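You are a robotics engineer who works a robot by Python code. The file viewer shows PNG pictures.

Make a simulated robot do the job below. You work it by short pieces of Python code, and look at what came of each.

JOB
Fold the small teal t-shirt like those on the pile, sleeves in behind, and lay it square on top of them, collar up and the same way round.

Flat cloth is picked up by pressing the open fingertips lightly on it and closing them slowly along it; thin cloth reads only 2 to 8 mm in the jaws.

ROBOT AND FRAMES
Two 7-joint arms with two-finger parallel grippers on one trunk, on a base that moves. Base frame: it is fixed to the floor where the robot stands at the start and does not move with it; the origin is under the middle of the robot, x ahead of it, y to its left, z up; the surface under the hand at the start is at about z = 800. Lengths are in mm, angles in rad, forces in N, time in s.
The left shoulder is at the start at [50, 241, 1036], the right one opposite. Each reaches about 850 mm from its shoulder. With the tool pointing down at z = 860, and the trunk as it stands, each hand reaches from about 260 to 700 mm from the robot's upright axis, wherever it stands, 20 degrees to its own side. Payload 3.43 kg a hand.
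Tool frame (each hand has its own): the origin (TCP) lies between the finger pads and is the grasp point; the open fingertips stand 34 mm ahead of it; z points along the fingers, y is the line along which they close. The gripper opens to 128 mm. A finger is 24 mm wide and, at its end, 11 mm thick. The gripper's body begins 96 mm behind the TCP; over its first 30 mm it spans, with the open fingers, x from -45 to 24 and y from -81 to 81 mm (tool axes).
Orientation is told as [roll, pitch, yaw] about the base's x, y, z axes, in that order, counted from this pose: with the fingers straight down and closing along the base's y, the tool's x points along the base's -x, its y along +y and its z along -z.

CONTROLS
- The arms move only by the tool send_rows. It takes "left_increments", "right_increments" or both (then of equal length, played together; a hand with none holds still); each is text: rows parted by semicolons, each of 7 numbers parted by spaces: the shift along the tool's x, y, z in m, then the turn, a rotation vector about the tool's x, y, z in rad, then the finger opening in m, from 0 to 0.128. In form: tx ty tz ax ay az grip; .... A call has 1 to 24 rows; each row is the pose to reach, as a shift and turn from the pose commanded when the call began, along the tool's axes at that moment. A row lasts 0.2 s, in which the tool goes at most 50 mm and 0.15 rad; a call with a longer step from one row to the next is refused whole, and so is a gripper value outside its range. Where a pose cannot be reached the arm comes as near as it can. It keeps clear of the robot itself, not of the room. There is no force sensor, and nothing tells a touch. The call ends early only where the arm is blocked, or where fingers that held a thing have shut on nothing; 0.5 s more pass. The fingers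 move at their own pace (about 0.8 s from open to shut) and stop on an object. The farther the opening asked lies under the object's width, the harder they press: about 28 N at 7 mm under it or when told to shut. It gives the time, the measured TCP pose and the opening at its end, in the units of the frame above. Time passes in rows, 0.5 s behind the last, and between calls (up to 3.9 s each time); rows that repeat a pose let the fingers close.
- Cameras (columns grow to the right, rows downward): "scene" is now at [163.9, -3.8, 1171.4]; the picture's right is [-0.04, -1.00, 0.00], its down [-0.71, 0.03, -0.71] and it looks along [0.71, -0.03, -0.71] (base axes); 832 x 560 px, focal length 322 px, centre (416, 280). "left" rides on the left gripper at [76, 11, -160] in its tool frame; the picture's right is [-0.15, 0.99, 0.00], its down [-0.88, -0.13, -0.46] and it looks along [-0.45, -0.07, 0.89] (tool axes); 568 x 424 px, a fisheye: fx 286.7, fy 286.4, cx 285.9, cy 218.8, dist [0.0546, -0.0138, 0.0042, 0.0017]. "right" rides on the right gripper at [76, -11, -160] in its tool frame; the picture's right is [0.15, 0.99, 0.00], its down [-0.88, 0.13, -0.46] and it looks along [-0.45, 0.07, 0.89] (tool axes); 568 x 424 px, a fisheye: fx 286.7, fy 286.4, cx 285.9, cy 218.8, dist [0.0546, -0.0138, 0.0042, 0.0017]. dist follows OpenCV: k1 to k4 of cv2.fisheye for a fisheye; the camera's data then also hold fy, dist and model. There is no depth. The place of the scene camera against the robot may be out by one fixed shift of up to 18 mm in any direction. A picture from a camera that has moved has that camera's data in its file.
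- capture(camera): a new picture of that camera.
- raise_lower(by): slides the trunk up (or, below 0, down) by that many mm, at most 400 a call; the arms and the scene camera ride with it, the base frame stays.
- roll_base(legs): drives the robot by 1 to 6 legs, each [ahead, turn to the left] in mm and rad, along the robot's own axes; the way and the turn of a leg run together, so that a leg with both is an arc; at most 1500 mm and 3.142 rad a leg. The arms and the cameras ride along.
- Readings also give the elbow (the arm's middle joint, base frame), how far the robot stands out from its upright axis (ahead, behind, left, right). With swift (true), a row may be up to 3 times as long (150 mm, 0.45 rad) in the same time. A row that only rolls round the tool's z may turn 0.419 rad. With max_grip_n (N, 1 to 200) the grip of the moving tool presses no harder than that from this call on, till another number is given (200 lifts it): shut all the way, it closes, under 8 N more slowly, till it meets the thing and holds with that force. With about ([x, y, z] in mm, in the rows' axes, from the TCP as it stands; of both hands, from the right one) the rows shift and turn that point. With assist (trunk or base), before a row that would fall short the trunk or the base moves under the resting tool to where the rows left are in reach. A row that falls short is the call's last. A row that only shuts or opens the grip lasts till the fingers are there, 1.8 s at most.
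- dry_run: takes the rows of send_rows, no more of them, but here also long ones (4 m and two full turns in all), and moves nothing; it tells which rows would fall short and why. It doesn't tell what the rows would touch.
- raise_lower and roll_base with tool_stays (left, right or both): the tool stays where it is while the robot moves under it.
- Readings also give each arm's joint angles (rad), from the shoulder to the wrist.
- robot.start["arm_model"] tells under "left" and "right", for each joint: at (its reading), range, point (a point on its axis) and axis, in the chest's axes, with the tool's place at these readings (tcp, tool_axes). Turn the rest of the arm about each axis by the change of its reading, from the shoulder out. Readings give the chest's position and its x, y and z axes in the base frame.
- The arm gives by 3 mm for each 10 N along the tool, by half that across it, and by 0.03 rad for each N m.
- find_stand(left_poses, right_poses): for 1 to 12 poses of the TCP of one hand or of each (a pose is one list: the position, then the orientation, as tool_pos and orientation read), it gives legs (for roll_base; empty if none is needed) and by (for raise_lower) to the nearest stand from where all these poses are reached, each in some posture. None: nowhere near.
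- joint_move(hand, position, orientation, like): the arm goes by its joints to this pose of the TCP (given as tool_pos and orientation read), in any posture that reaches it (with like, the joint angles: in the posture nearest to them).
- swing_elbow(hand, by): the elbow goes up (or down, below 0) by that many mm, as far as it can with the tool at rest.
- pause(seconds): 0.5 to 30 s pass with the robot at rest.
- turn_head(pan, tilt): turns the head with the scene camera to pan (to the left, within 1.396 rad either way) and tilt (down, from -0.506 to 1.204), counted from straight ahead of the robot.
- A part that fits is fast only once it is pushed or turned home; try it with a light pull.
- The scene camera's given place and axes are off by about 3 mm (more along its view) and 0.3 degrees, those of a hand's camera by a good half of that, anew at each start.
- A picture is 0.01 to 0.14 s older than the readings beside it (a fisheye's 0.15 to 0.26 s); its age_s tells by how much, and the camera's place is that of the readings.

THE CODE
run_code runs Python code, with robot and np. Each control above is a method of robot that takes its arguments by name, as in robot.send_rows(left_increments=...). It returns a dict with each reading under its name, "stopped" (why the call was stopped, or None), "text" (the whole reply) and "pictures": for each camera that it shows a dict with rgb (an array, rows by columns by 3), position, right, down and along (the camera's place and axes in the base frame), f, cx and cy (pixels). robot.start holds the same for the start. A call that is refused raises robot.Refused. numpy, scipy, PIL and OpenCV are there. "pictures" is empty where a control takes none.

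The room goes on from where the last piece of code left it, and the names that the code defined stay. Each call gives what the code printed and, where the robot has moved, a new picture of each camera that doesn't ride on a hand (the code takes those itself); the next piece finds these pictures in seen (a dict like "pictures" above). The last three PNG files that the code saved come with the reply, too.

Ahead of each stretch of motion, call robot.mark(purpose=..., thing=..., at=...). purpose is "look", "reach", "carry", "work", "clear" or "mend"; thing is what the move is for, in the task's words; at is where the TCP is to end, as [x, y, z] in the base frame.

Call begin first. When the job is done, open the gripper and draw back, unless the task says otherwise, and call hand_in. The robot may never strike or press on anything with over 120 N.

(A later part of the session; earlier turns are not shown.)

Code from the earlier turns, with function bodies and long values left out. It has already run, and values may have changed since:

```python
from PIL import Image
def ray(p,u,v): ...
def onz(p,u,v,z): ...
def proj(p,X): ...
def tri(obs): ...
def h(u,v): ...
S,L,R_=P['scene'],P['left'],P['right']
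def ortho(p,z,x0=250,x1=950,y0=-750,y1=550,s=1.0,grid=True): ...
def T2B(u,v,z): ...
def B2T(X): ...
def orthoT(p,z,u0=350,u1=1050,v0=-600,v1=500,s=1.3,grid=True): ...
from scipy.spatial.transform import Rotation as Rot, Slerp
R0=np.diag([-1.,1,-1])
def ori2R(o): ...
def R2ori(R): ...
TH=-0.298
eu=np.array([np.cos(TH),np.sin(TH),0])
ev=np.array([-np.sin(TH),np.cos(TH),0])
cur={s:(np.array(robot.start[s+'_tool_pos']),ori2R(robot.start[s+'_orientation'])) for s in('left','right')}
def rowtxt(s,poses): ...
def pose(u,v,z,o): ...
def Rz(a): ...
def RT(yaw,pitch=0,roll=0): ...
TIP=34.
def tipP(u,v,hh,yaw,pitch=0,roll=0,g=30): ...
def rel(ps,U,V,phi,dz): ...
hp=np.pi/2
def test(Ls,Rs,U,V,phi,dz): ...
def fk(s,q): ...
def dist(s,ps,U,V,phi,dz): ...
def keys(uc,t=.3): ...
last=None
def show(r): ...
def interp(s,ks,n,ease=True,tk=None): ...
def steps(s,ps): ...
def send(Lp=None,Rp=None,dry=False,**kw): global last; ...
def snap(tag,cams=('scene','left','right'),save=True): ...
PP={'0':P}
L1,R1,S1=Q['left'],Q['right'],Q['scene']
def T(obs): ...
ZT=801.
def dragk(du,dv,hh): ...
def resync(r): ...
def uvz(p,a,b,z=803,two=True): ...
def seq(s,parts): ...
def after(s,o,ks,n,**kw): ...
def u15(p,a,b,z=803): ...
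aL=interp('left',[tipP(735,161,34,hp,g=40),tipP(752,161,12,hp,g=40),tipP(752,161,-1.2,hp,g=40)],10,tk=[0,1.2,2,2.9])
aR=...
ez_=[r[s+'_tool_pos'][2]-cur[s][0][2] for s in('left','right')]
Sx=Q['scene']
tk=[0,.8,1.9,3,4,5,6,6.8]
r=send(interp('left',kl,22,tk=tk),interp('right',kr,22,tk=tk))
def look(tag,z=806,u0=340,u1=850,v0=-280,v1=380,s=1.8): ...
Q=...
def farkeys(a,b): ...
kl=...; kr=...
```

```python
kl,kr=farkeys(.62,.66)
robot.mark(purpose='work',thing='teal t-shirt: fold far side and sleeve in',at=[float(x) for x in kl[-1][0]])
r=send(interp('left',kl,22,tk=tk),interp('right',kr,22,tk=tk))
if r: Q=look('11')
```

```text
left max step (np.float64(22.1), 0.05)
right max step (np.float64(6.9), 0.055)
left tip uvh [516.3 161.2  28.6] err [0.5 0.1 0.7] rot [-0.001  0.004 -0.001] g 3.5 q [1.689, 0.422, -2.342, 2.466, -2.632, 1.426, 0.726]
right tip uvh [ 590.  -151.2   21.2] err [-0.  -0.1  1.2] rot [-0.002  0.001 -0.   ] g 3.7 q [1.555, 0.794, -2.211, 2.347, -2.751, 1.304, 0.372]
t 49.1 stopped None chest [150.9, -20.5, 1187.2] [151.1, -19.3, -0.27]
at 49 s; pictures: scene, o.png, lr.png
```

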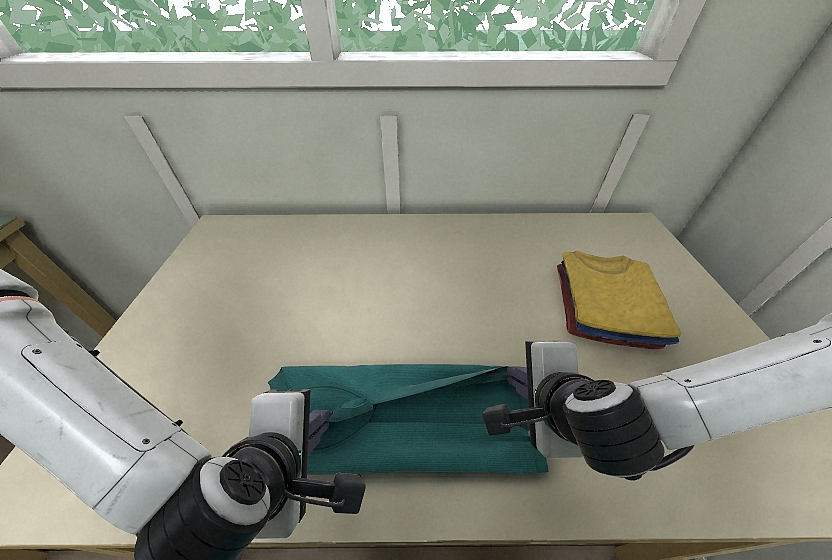

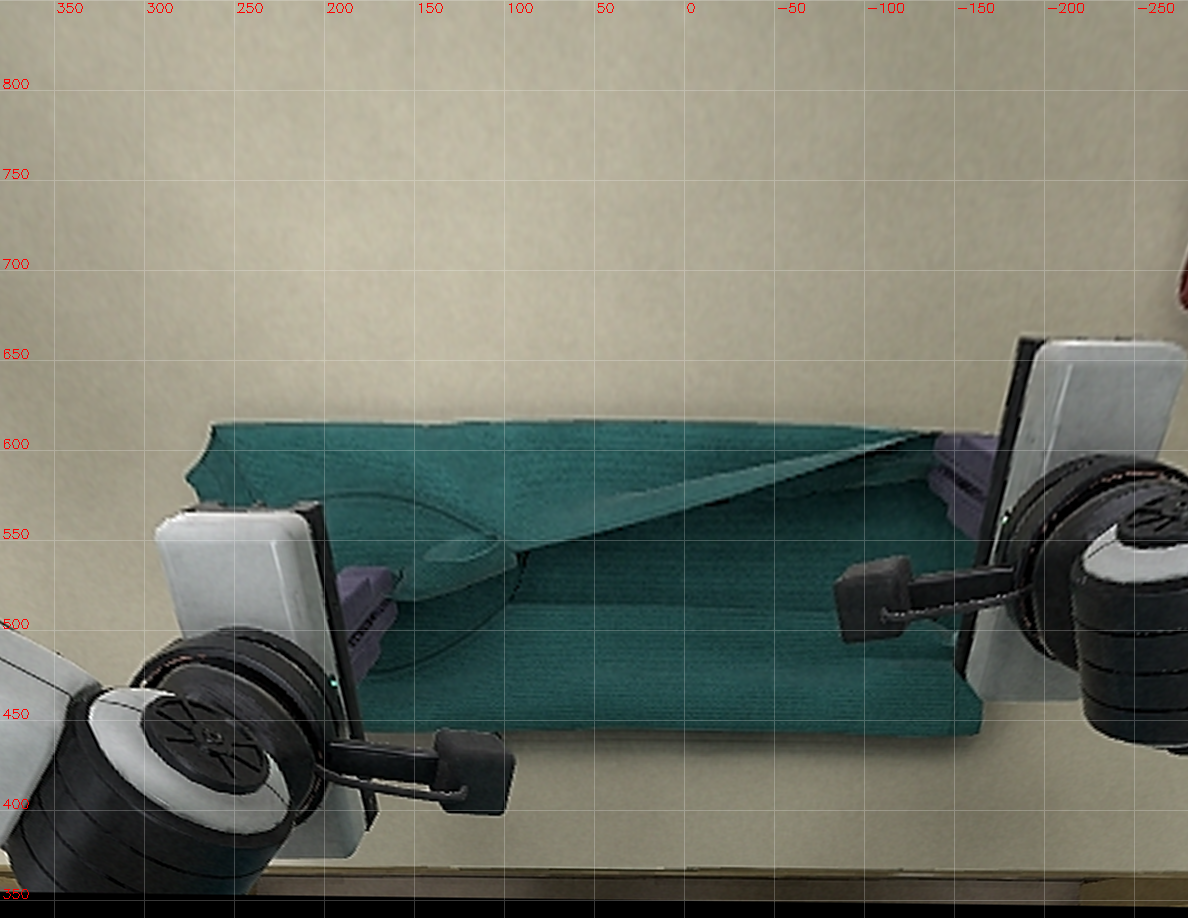

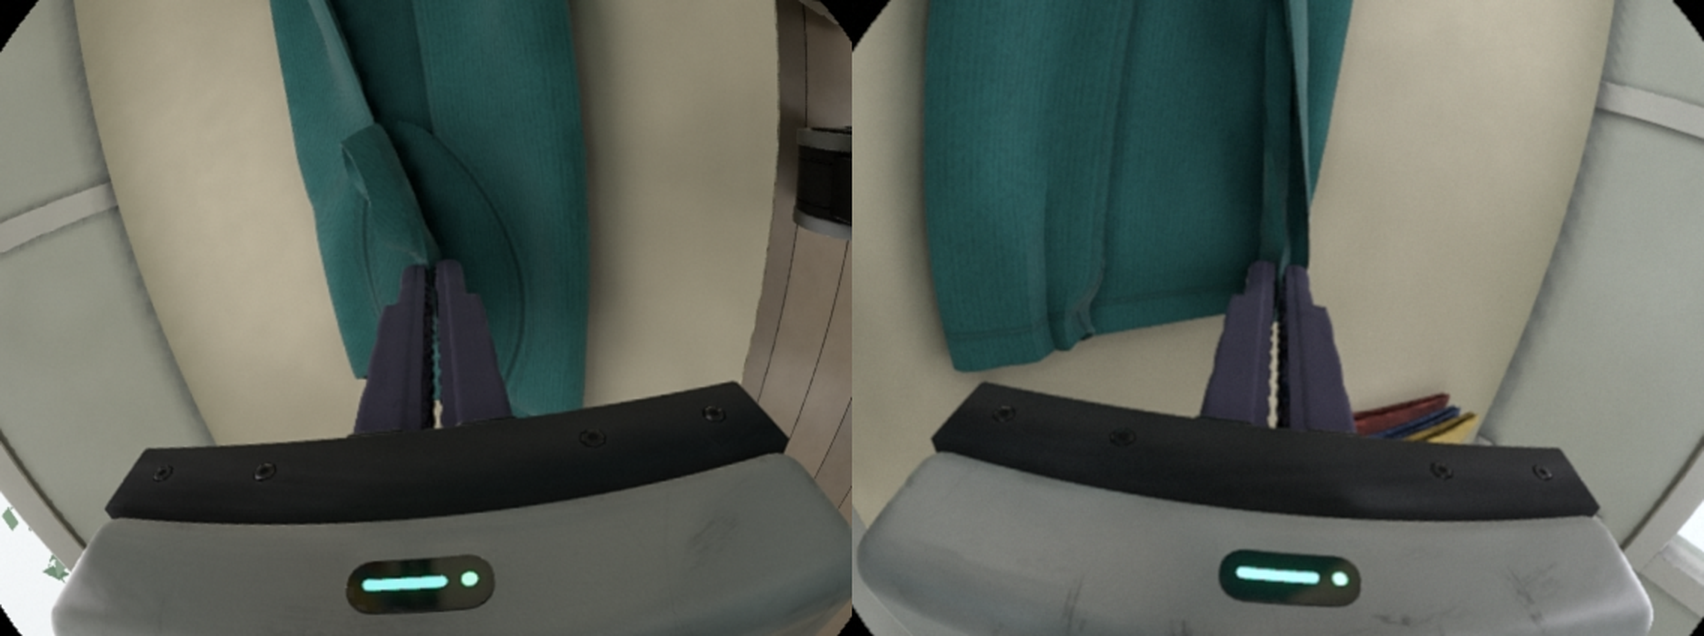

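```python
for z in (805,810):
    print(z,'L far',[u15(Q['left'],a,b,z) for a,b in[(270,10),(295,160),(313,205),(355,376)]],'near',[u15(Q['left'],a,b,z) for a,b in[(572,10),(588,230),(584,400)]])
    print(z,'R far',[u15(Q['right'],a-852,b,z) for a,b in[(1352,5),(1332,110),(1313,190)]],'near',[u15(Q['right'],a-852,b,z) for a,b in[(930,10),(926,200),(953,367)]])
Sx=Q['scene']
Image.fromarray(Sx['rgb'][235:360,545:695]).resize((1200,1000),Image.BICUBIC).save('pile.png')
a=[orthoT(p,z,u0=580,u1=920,v0=-530,v1=-220,s=1.8) for p,z in ((S1,858),(Sx,858),(R_,858))]
Image.fromarray(np.hstack(a)).save('o.png')
```

```text
805 L far [array([623.2,  -6.6]), array([627.5,  92.3]), array([619.3, 123.1]), array([620.7, 255.4])] near [array([444.9,  45.6]), array([445.2, 135.8]), array([445.5, 225.3])]
805 R far [array([619.4,  -9.1]), array([618. , -64.3]), array([ 614.4, -106.2])] near [array([444.4, -42. ]), array([ 442.5, -103.9]), array([ 441.4, -169.3])]
810 L far [array([616.8,  -4. ]), array([620.9,  92.1]), array([612.9, 122.1]), array([614.3, 250.6])] near [array([443.5,  46.8]), array([443.7, 134.4]), array([444. , 221.4])]
810 R far [array([614.5, -11.1]), array([613.1, -64.6]), array([ 609.7, -105.2])] near [array([444.9, -43. ]), array([ 443.1, -103. ]), array([ 442. , -166.4])]
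at 49 s; pictures: pile.png, o.png
```

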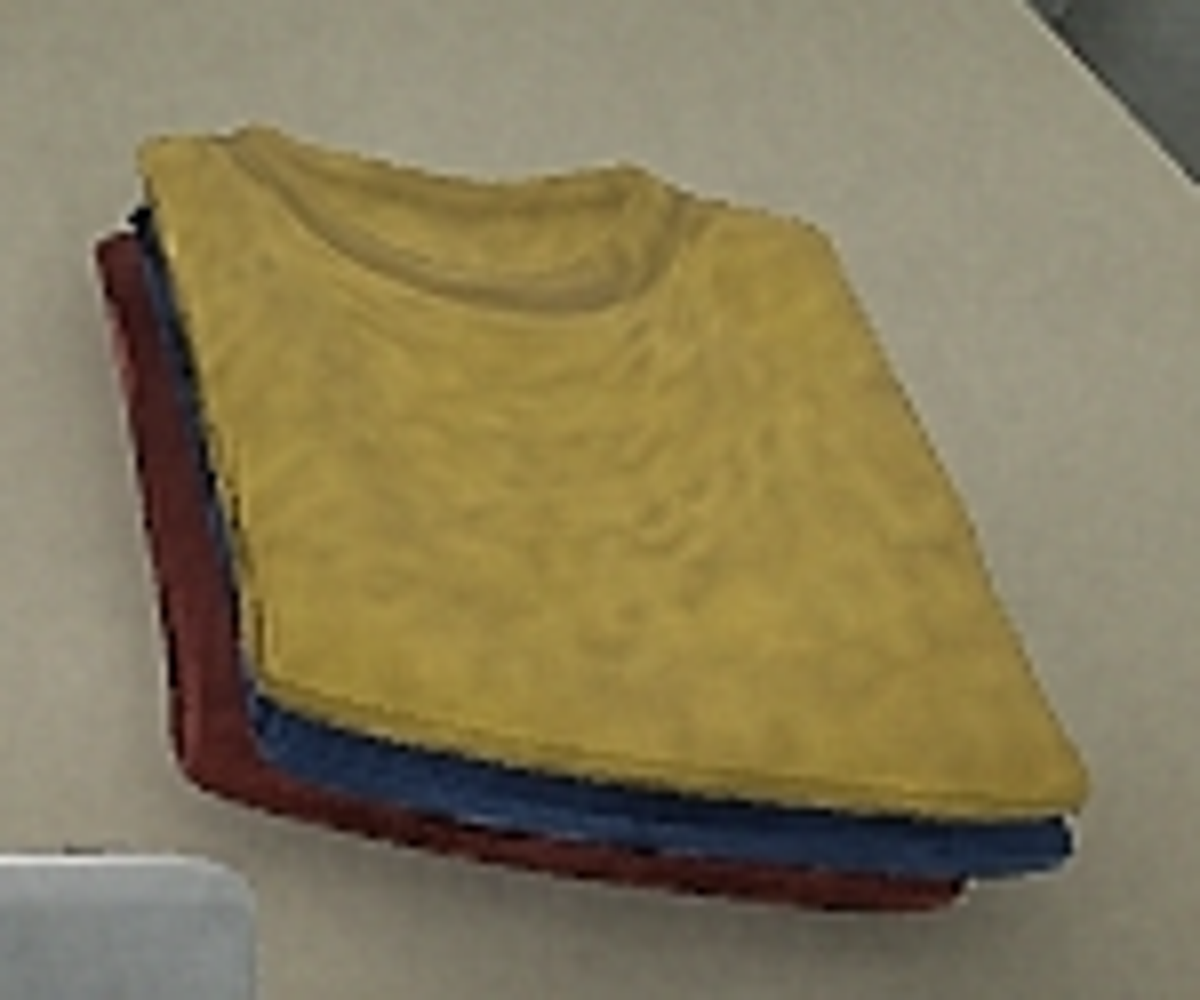

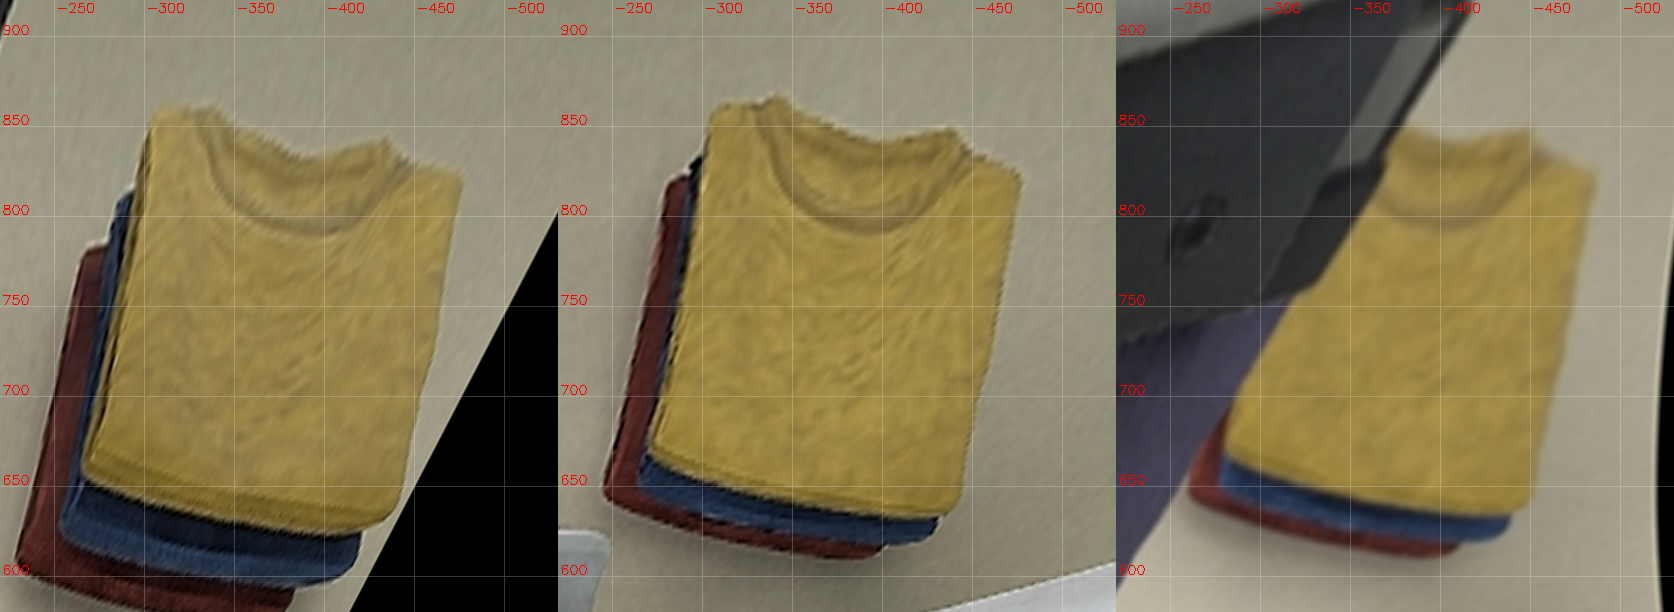

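```python
oL=[tipP(516,161,29,hp,-0.61,g=14),tipP(516,161,30,hp,-0.6,g=22),tipP(515,161,30,hp,-0.58,g=22)]
oR=[tipP(591,-151,21,-hp,-0.65,g=14),tipP(591.5,-151,22,-hp,-0.64,g=22),tipP(591,-151,22,-hp,-0.62,g=22)]
Lp=after('left',oL,[tipP(496,159,24,hp,-0.34,g=22),tipP(472,157,20,hp,-0.12,g=22),tipP(447,155,21,hp,0,g=22),tipP(440,140,60,hp+0.15,0,g=30),tipP(480,95,85,hp+0.45,0,g=37)],19,tk=[0,1,2,2.8,4,5.2])
Rp=after('right',oR,[tipP(571,-150,16,-hp,-0.38,g=22),tipP(548,-149,12,-hp,-0.16,g=22),tipP(522,-149,14,-hp,-0.04,g=22),tipP(500,-149,50,-hp-0.15,0,g=30),tipP(485,-150,70,-hp-0.45,0,g=37)],19,tk=[0,1,2,2.8,4,5.2])
robot.mark(purpose='clear',thing='teal t-shirt: let go of the far side and smooth its edge',at=[float(x) for x in Lp[-1][0]])
r=send(Lp,Rp)
if r: Q=look('12')
```

```text
left max step (np.float64(14.4), 0.072)
right max step (np.float64(13.5), 0.072)
left tip uvh [479.9  94.5  85.5] err [-0.1 -0.6  0.5] rot [0.003 0.005 0.   ] g 36.6 q [1.915, 0.367, -2.012, 2.105, -1.431, 1.148, 0.489]
right tip uvh [ 484.9 -150.6   70.9] err [-0.4 -0.4  0.9] rot [-0.003 -0.004  0.001] g 36.8 q [1.84, 0.848, -2.039, 2.292, -1.614, 1.258, 0.316]
t 54.4 stopped None chest [150.8, -20.5, 1186.0] [151.1, -19.3, -0.27]
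at 54 s; pictures: scene, o.png, lr.png
```

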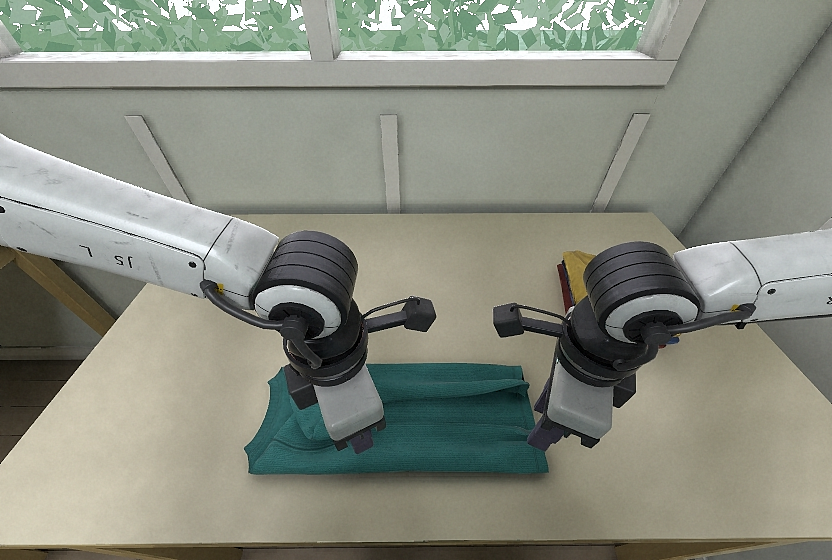

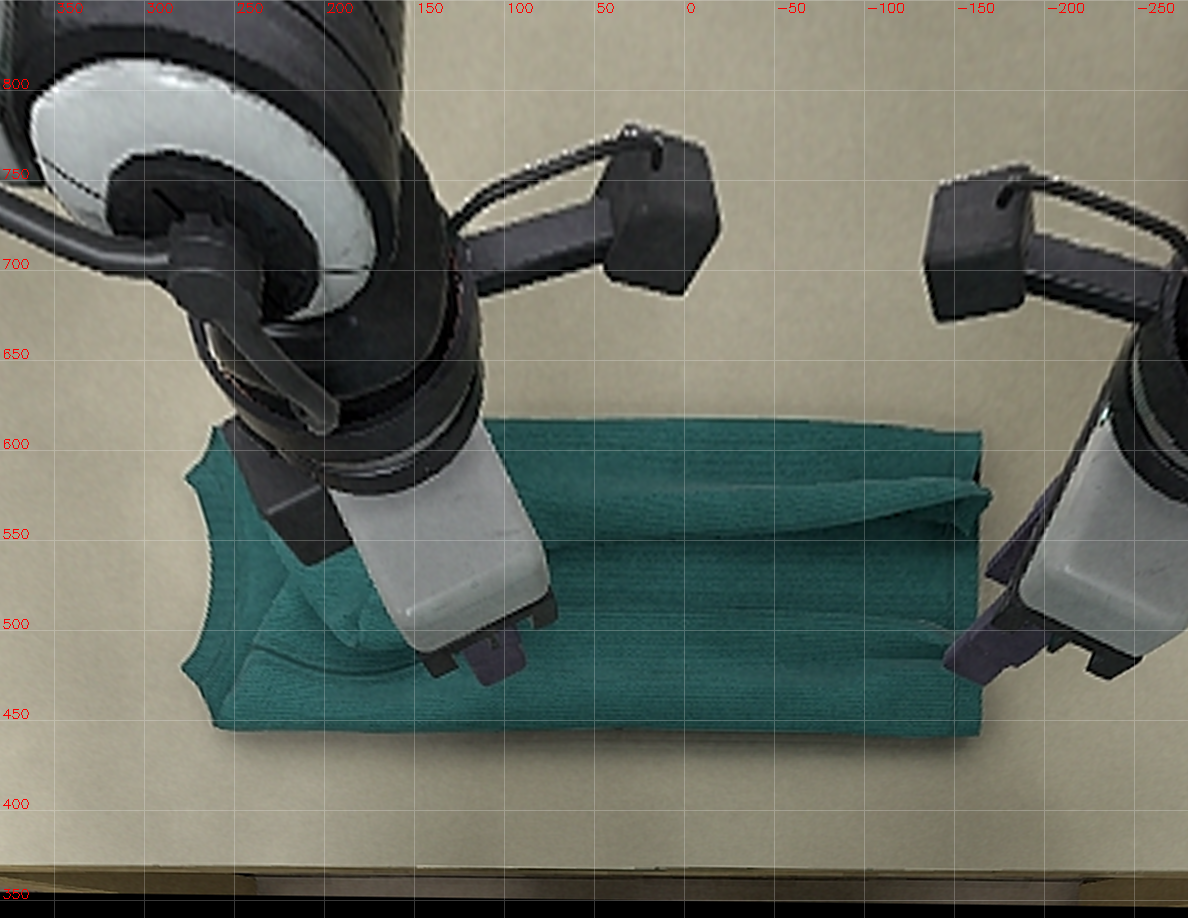

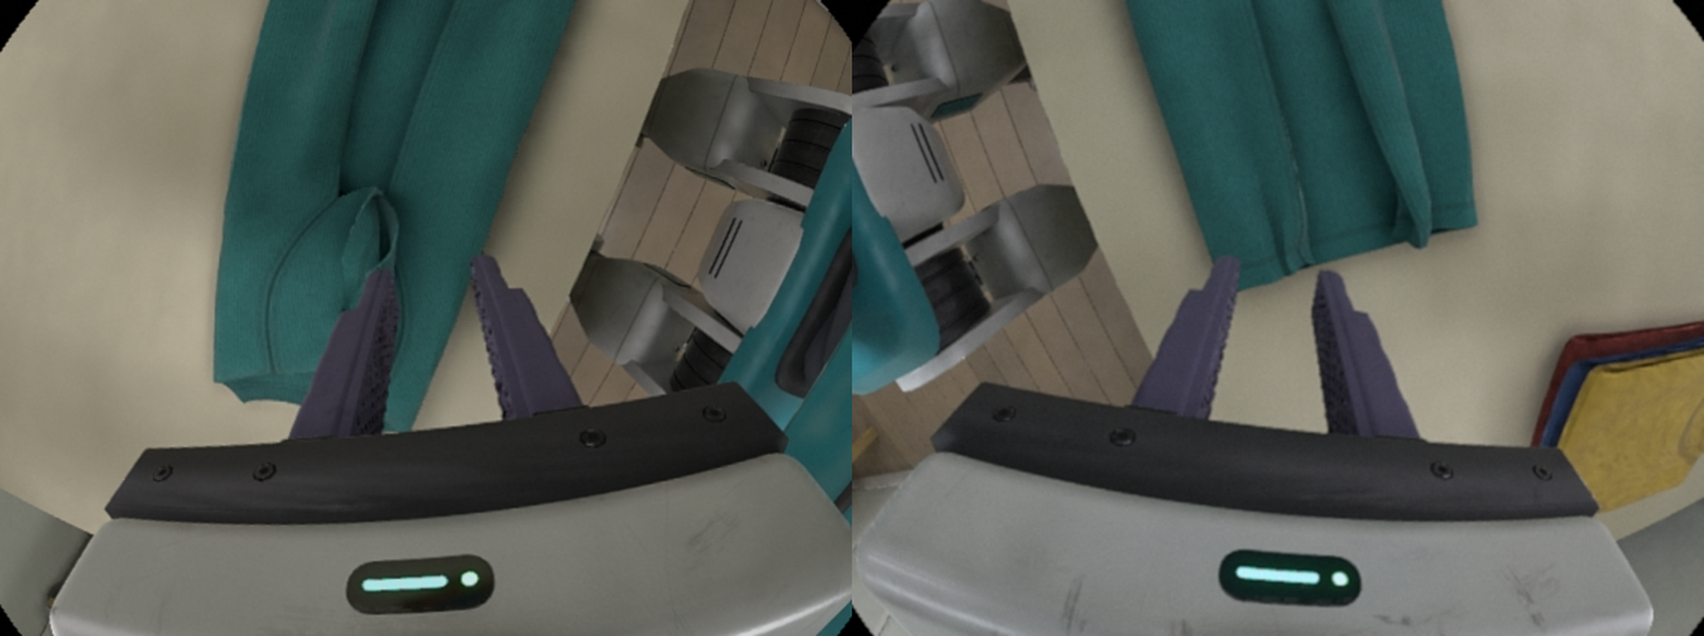

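```python
a=Image.fromarray(Q['right']['rgb'][40:220,200:440]).resize((960,720),Image.BICUBIC)
b=Image.fromarray(Q['left']['rgb'][100:300,120:320]).resize((720,720),Image.BICUBIC)
Image.fromarray(np.hstack([np.array(a),np.array(b)])).save('z.png')
Image.fromarray(Q['scene']['rgb'][340:490,230:570]).resize((1700,750),Image.BICUBIC).save('z2.png')
PI=np.pi
def RH(yaw,lean,roll):  # lean: about v (apart); roll: about u (with the fold)
    return Rz(TH)@Rot.from_euler('x',roll).as_matrix()@Rot.from_euler('y',lean).as_matrix()@Rz(yaw)@R0
def tipR(u,v,hh,R,g): return (T2B(u,v,ZT+hh)-TIP*R[:,2],R,g)
for ll,lr in((0.0,-0.1),(0.05,-0.15),(0.05,-0.22)):
    HL=lambda v,hh,roll=0,g=0: tipR(592,v,hh,RH(PI,ll,roll),g)
    HR=lambda v,hh,roll=0,g=0: tipR(463,v,hh,RH(PI,lr,roll),g)
    Ls=[tipP(570,0,70,hp+1.1),HL(-142,40,0,37),HL(-142,0,0,37),HL(-90,80,-.05),HL(40,160,-.15),HL(150,100,-.3),HL(215,30,-.38),HL(275,25,0),HL(50,60,0,40),HL(50,0,0,40)]
    Rs=[tipP(465,-150,60,-hp-1.1),HR(-142,40,0,37),HR(-142,0,0,37),HR(-90,80,-.05),HR(40,160,-.15),HR(150,100,-.3),HR(215,30,-.38),HR(275,25,0),HR(50,60,0,40),HR(50,0,0,40)]
    print(ll,lr);send(Ls,Rs,dry=True)
```

```text
0.0 -0.1
left max step (np.float64(227.7), 0.65)
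right max step (np.float64(227.7), 0.65)
DRY: left hand would fall short: row 2, 3 (row 2: the arm would meet the robot's body; short by 37.0 mm and 0.122 rad; another posture of the arm reaches the last pose; with assist the robot looks for a place from which the rows are in reach)
right hand would fall short: row 6, 7, 8, 9 (row 6: the arm would meet the robot's body; short by 33.0 mm and 0.035 rad; no clear posture reaches the last pose from here; it does with the base 100.0 mm ahead and 0.0 to the left; it does with the tool turned by [0.244, -0.07, 0.017] rad about the base axes; with assist the robot looks for a place from which the rows are in reach)
0.05 -0.15
left max step (np.float64(227.7), 0.65)
right max step (np.float64(227.7), 0.65)
DRY: left hand would fall short: row 2, 3 (row 2: the arm would meet the robot's body; short by 41.0 mm and 0.14 rad; another posture of the arm reaches the last pose; with assist the robot looks for a place from which the rows are in reach)
right hand would fall short: row 6, 7, 8, 9 (row 6: the arm would meet the robot's body; short by 35.0 mm and 0.035 rad; no clear posture reaches the last pose from here; it does with the base 100.0 mm ahead and 0.0 to the left; it does with the tool turned by [0.244, -0.07, 0.035] rad about the base axes; with assist the robot looks for a place from which the rows are in reach)
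0.05 -0.22
left max step (np.float64(227.7), 0.65)
right max step (np.float64(227.7), 0.65)
DRY: left hand would fall short: row 2, 3 (row 2: the arm would meet the robot's body; short by 41.0 mm and 0.14 rad; another posture of the arm reaches the last pose; with assist the robot looks for a place from which the rows are in reach)
right hand would fall short: row 6, 7, 8, 9 (row 6: the arm would meet the robot's body; short by 39.0 mm and 0.052 rad; no clear posture reaches the last pose from here; it does with the base -100.0 mm ahead and 0.0 to the left and the trunk moved by -300.0; it does with the tool turned by [0.244, -0.07, 0.052] rad about the base axes; with assist the robot looks for a place from which the rows are in reach)
at 54 s; pictures: scene, z.png, z2.png
```

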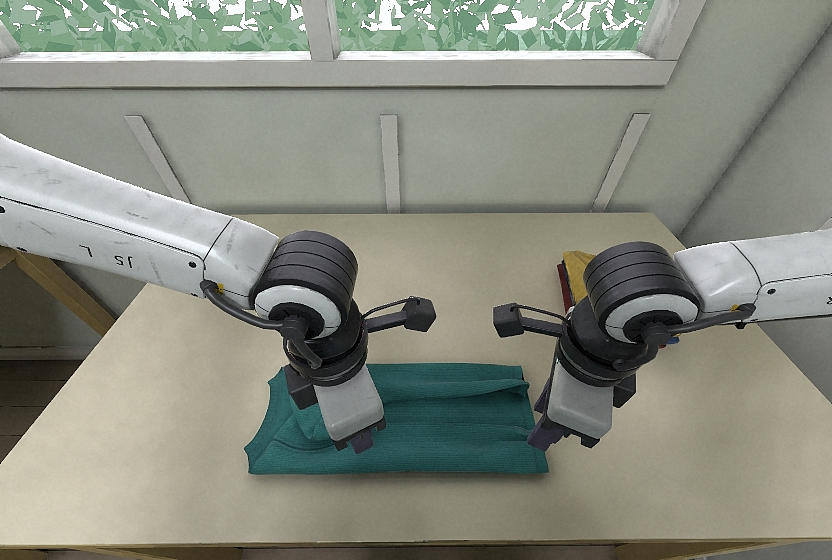

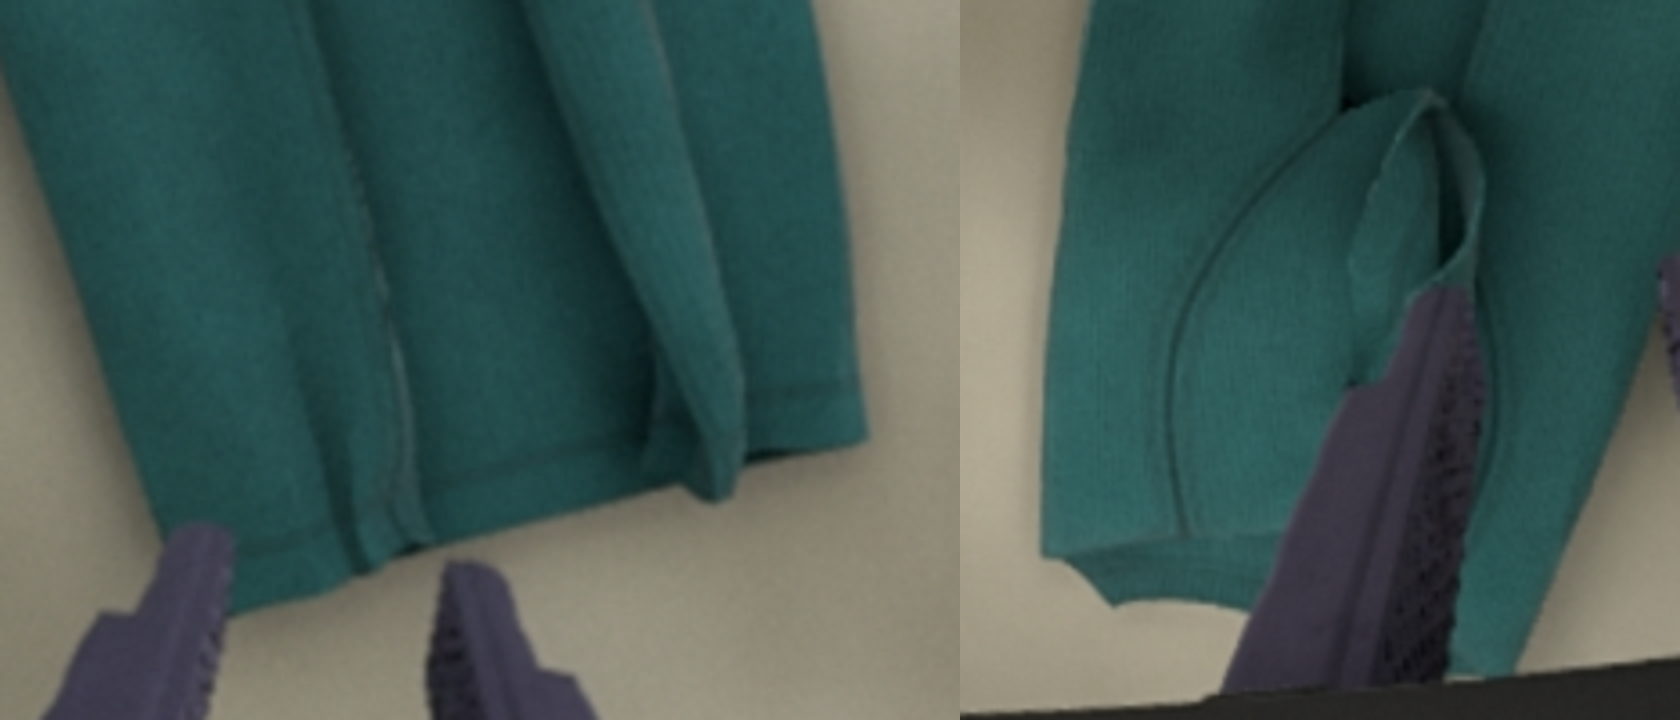

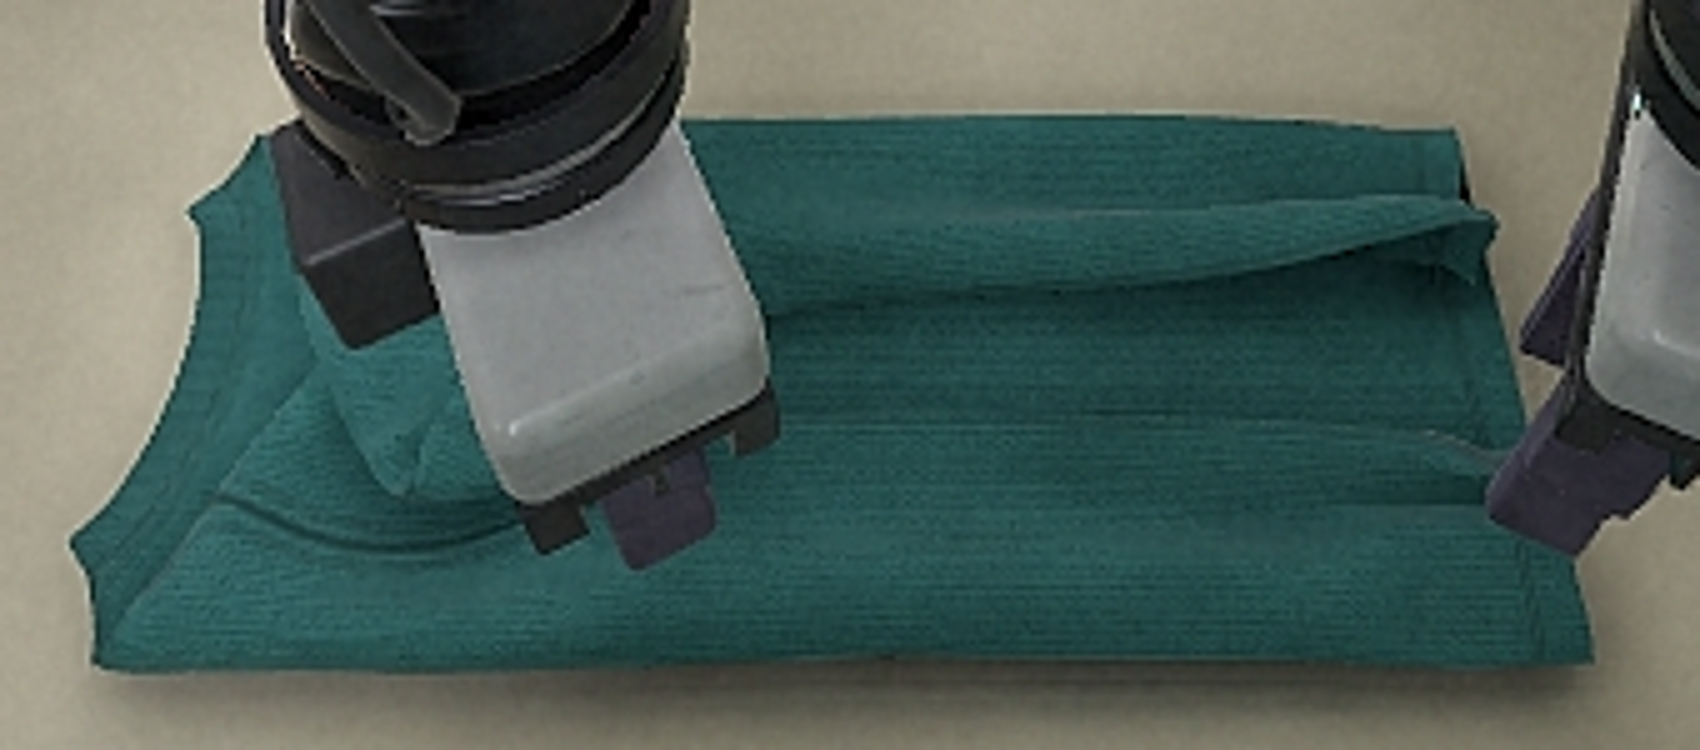

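```python
import re
def relpose(x,y,z,R,g=30):  # tip in robot frame (present base pose)
    bx,by,bh=last['robot x, y, heading'];Qz=Rz(bh);Rb=Qz@R
    return (Qz@np.array([x,y,0])+np.array([bx,by,z])-TIP*Rb[:,2],Rb,g)
def short(txt,side):
    m=re.search(side+r' hand would fall short: row ([\d, ]+) \(([^;]*)',txt)
    return ([int(x) for x in m.group(1).replace(',',' ').split()],m.group(2)) if m else ([],'')
for dz in (150,0):
  z=803+150-dz
  for x in (300,340,380,420,460,500):
    ys=list(range(40,-300,-20))
    Ls=[relpose(x,y,z,Rz(PI)@R0) for y in ys];Rs=[relpose(330,-450,z+50,Rz(-hp)@R0)]*len(ys)
    t=robot.dry_run(left_increments=rowtxt('left',Ls),right_increments=rowtxt('right',Rs))['text']
    s,why=short(t,'left');print(dz,x,'first short y',ys[s[0]-1] if s else None,why)
```

```text
150 300 first short y -160 row 11: the arm would meet the robot's body
150 340 first short y -160 row 11: the arm would meet the robot's body
150 380 first short y -160 row 11: the arm would meet the robot's body
150 420 first short y -160 row 11: the arm would meet the robot's body
150 460 first short y -140 row 10: the arm would meet the robot's body
150 500 first short y -120 row 9: the arm would meet the robot's body
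0 300 first short y -180 row 12: the arm would meet the robot's body
0 340 first short y -180 row 12: the arm would meet the robot's body
0 380 first short y -180 row 12: the arm would meet the robot's body
0 420 first short y -160 row 11: the arm would meet the robot's body
0 460 first short y -140 row 10: the arm would meet the robot's body
0 500 first short y -140 row 10: the arm would meet the robot's body
at 54 s; pictures: scene
```

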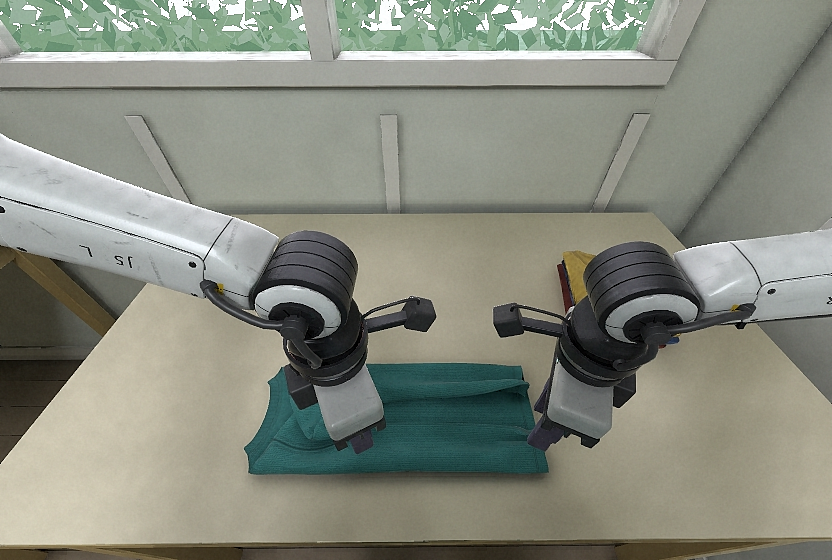

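```python
def emu(ps,U,V,phi,dz=0):
    bx,by,bh=last['robot x, y, heading'];Qz=Rz(bh)@Rz(-(TH+phi));o=T2B(U,V,dz)
    return [(Qz@(p-o)+np.array([bx,by,0]),Qz@R,g) for p,R,g in ps]
def dry(Ls,Rs):
    t=robot.dry_run(left_increments=rowtxt('left',Ls),right_increments=rowtxt('right',Rs))['text']
    return 'ok' if 'every row is in reach' in t else ('L',short(t,'left'),'R',short(t,'right'), t[:200] if not(short(t,'left')[0] or short(t,'right')[0]) else '')
print(B2T([151.1,-19.3,0]))
for phi in(-0.1,-0.17,-0.25):
  for ll,lr in((0.0,-0.1),(0.03,-0.15),(0.05,-0.22)):
    HL=lambda v,hh,roll=0,g=0: tipR(590,v,hh,RH(PI,ll,roll),g)
    HR=lambda v,hh,roll=0,g=0: tipR(463,v,hh,RH(PI,lr,roll),g)
    path=[(-142,40,0,37),(-142,0,0,37),(-175,70,-.1),(-200,165,-.2),(-100,165,-.2),(-10,120,-.25),(45,30,-.3),(105,25,0),(-115,60,0,40),(-115,0,0,40),(-80,130,0),(-20,260,0)]
    Ls=[tipP(570,0,70,hp+1.1)]+[HL(*p) for p in path]
    Rs=[tipP(465,-150,60,-hp-1.1)]+[HR(*p) for p in path]
    print(phi,ll,lr,dry(emu(Ls,150,26,phi),emu(Rs,150,26,phi)))
```

```text
[150.10701357  25.91494699   0.        ]
-0.1 0.0 -0.1 ok
-0.1 0.03 -0.15 ok
-0.1 0.05 -0.22 ok
-0.17 0.0 -0.1 ok
-0.17 0.03 -0.15 ok
-0.17 0.05 -0.22 ok
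-0.25 0.0 -0.1 ('L', ([], ''), 'R', ([8, 9], "row 8: the arm would meet the robot's body"), '')
-0.25 0.03 -0.15 ('L', ([], ''), 'R', ([8, 9], "row 8: the arm would meet the robot's body"), '')
-0.25 0.05 -0.22 ('L', ([], ''), 'R', ([8, 9], "row 8: the arm would meet the robot's body"), '')
at 54 s; pictures: scene
```

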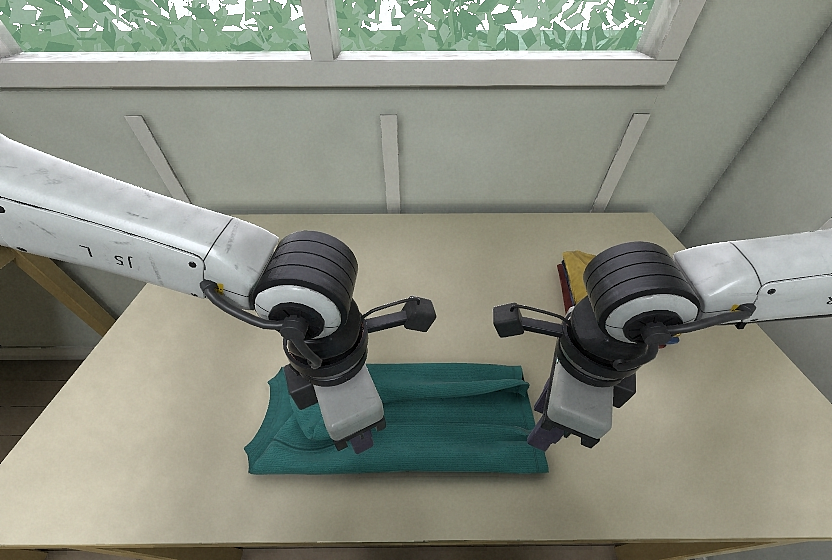

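```python
for sp in (60,90,110,127,140,160):
    Ls=[tipP(570,0,70,hp+1.1),tipR(463+sp,-60,40,RH(PI,0,0),30)]
    Rs=[tipP(465,-150,60,-hp-1.1),tipR(463,-60,40,RH(PI,0,0),30)]
    print(sp,robot.dry_run(left_increments=rowtxt('left',Ls),right_increments=rowtxt('right',Rs))['text'][:260])
# extent of the right camera housing, from scene picture 8 (tool upright, x along +v)
p=PP['8']['scene'];o,d=ray(p,493,133);o=B2T(o);d=np.array([d@eu,d@ev,d[2]])
for uu in (600,610,625,640): 
    X=o+d*(uu-o[0])/d[0];print('cam edge',uu,X[1]-(-150.1),X[2]-(ZT+55+34))
# pair frame for the carry
PA=-0.19
def pair(u,v,hh,psi,tilt,g=0,half=63,ll=0.03,lr=-0.15):
    # psi: turn of the pair from the pick pose; tilt>0: tool points along the packet's free ends when laid (far side)
    Qp=Rz(psi);out=[]
    for sgn,lean in((1,ll),(-1,lr)):
        R=Rz(TH)@Qp@Rot.from_euler('x',-tilt).as_matrix()@Rot.from_euler('y',lean).as_matrix()@Rz(PI)@R0
        o=Qp@np.array([sgn*half,0,0]);out.append(tipR(u+o[0],v+o[1],hh,R,g))
    return out
PSI=hp+PA
a_=np.array([np.cos(PA),np.sin(PA)]);N0=np.array([650,-362.])
def onpile(s,hh,tilt,g=0):
    c=N0+a_*s;return pair(c[0],c[1],hh,PSI,tilt,g)
print(B2T(onpile(0,60,1)[0][1][:,2]),B2T(onpile(0,60,1)[0][0]),B2T(onpile(0,60,1)[1][0]))
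pre=[(tipP(570,0,70,hp+1.1),tipP(465,-150,60,-hp-1.1)),pair(527,-115,10,0,0),pair(527,-20,260,0,0)]
for U,V,phi in[(150,26,-0.5),(150,26,-0.6),(150,26,-0.7),(180,12,-0.5),(180,12,-0.6),(180,12,-0.7)]:
  for tl in (0.8,1.0):
    post=[onpile(60,300,0.7),onpile(205,295,tl),onpile(195,260,tl),onpile(110,170,tl),onpile(20,80,0.9),onpile(-20,75,0.5),onpile(-50,70,0.2)]
    mid=[pair(560,-200,290,0.7,0.3)]
    Ls=emu([p[0] for p in pre],150,26,-.14)+emu([p[0] for p in mid+post],U,V,phi)
    Rs=emu([p[1] for p in pre],150,26,-.14)+emu([p[1] for p in mid+post],U,V,phi)
    print(U,V,phi,tl,dry(Ls,Rs))
```

```text
60 left hand would fall short: row 2 (row 2: the arm would meet the other arm; short by 38.0 mm and 0.227 rad; the last pose is in reach with the trunk moved by -50.0 mm; with assist the robot looks for a place from which the rows are in reach)
right hand would f
90 left hand would fall short: row 2 (row 2: the arm would meet the other arm; short by 29.0 mm and 0.209 rad; the last pose is in reach with the trunk moved by -50.0 mm; with assist the robot looks for a place from which the rows are in reach)
right hand would f
110 left hand would fall short: row 2 (row 2: the arm would meet the other arm; short by 21.0 mm and 0.157 rad; another posture of the arm reaches the last pose; with assist the robot looks for a place from which the rows are in reach)
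127 every row is in reach
140 every row is in reach
160 every row is in reach
cam edge 600 105.02404808715528 173.32934042388024
cam edge 610 102.56598013002389 169.5711324223612
cam edge 625 98.8788781943268 163.93382042008284
cam edge 640 95.19177625862974 158.29650841780426
[ 0.82029133 -0.18830348 -0.54005919] [ 634.00820503 -293.73141486  879.36201239] [ 609.36264101 -423.5131459   879.16399998]
150 26 -0.5 0.8 ('L', ([6, 7, 9, 10], "row 6: the arm would meet the robot's body"), 'R', ([6, 7], 'row 6: the arm is stretched'), '')
150 26 -0.5 1.0 ('L', ([8, 9, 10], 'row 8: joint 5, 7 at its end (1 is at the shoulder)'), 'R', ([], ''), '')
150 26 -0.6 0.8 ('L', ([9, 10], 'row 9: joint 5, 7 at its end (1 is at the shoulder)'), 'R', ([6, 7], 'row 6: the arm is stretched'), '')
150 26 -0.6 1.0 ('L', ([8, 9, 10], 'row 8: joint 5, 7 at its end (1 is at the shoulder)'), 'R', ([6], 'row 6: the arm is stretched'), '')
150 26 -0.7 0.8 ('L', ([5, 6, 7, 8], 'row 5: the arm would meet the other arm'), 'R', ([6, 7, 8], 'row 6: the arm is stretched'), '')
150 26 -0.7 1.0 ('L', ([5, 6, 11], 'row 5: the arm would meet the other arm'), 'R', ([6, 7], 'row 6: the arm is stretched'), '')
180 12 -0.5 0.8 ('L', ([9, 10], 'row 9: joint 5, 7 at its end (1 is at the shoulder)'), 'R', ([], ''), '')
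180 12 -0.5 1.0 ('L', ([8, 9, 10], 'row 8: joint 5, 7 at its end (1 is at the shoulder)'), 'R', ([], ''), '')
180 12 -0.6 0.8 ('L', ([9, 10], 'row 9: joint 5, 7 at its end (1 is at the shoulder)'), 'R', ([6], 'row 6: the arm is stretched'), '')
180 12 -0.6 1.0 ('L', ([8, 9, 10], 'row 8: joint 5, 7 at its end (1 is at the shoulder)'), 'R', ([], ''), '')
180 12 -0.7 0.8 ('L', ([5, 6, 7, 8], 'row 5: the arm would meet the other arm'), 'R', ([5, 6, 7], 'row 5: the arm would meet the other arm'), '')
180 12 -0.7 1.0 ('L', ([5], 'row 5: the arm would meet the other arm'), 'R', ([5], 'row 5: the arm would meet the other arm'), '')
at 54 s; pictures: scene
```

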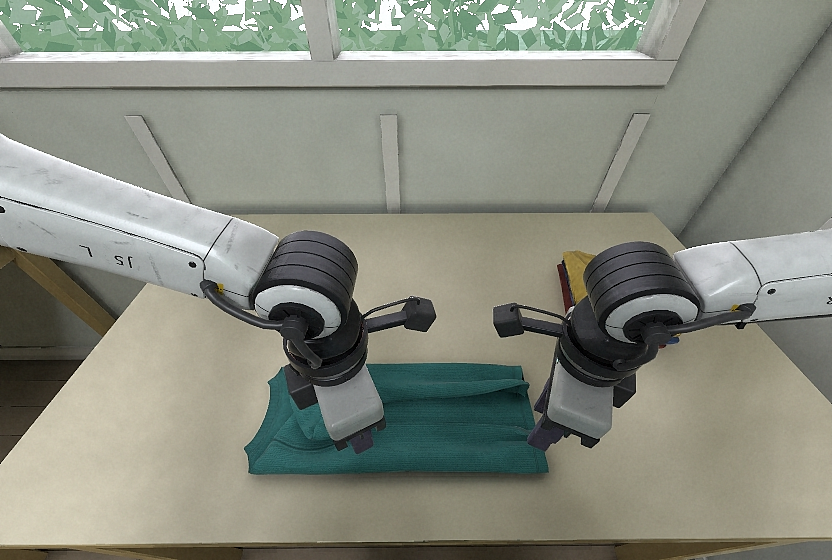

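```python
robot.mark(purpose='reach',thing='teal t-shirt: both hem corners',at=[float(x) for x in tipR(590,-142,45,RH(PI,0.03,0),37)[0]])
r=robot.roll_base(legs=[[0,-0.17]],tool_stays='both');last=r;show(r);resync(r)
ll,lr=0.02,-0.10
uL,uR=590,463
HL=lambda v,hh,roll=0,g=0: tipR(uL,v,hh,RH(PI,ll,roll),g)
HR=lambda v,hh,roll=0,g=0: tipR(uR,v,hh,RH(PI,lr,roll),g)
Lp=interp('left',[tipP(585,-10,72,hp+1.1,g=37),tipR(603,-100,58,RH(PI-0.08,ll,0),37),tipR(602,-142,45,RH(PI,ll,0),37)],16,tk=[0,1.2,2,2.6])
Rp=interp('right',[tipR(468,-146,60,RH(PI+0.35,-0.07,0),37),tipR(463,-142,50,RH(PI+0.03,lr,0),37),HR(-142,45,0,37)],16,tk=[0,1.2,2,2.6])
r=send(Lp,Rp)
if r: Q=look('13')
```

```text
left tip uvh [479.9  96.   85.4] err [0.2 0.8 0.4] rot [ 0.003 -0.002  0.   ] g 36.6 q [1.967, 0.55, -2.091, 2.262, -1.489, 1.131, 0.625]
right tip uvh [ 485.2 -148.8   70.9] err [0.7 1.1 0.9] rot [0.001 0.004 0.005] g 36.8 q [1.785, 0.62, -1.965, 2.126, -1.557, 1.253, 0.202]
t 56.9 stopped None chest [150.9, -20.4, 1187.2] [151.4, -21.0, -0.437]
left max step (np.float64(25.9), 0.11)
right max step (np.float64(3.6), 0.132)
left tip uvh [ 601.7 -142.6   44.7] err [-0.4 -0.5 -0.3] rot [ 0.     0.001 -0.001] g 36.6 q [1.665, -0.229, -2.016, 1.019, -1.211, 1.236, 1.302]
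right tip uvh [ 462.8 -142.    44.9] err [-0.3  0.2 -0.1] rot [-0.003 -0.002 -0.003] g 36.8 q [1.698, 0.625, -1.997, 2.281, -1.833, 1.237, 1.557]
t 60.6 stopped None chest [150.8, -20.3, 1189.9] [151.4, -21.0, -0.437]
at 61 s; pictures: scene, o.png, lr.png
```

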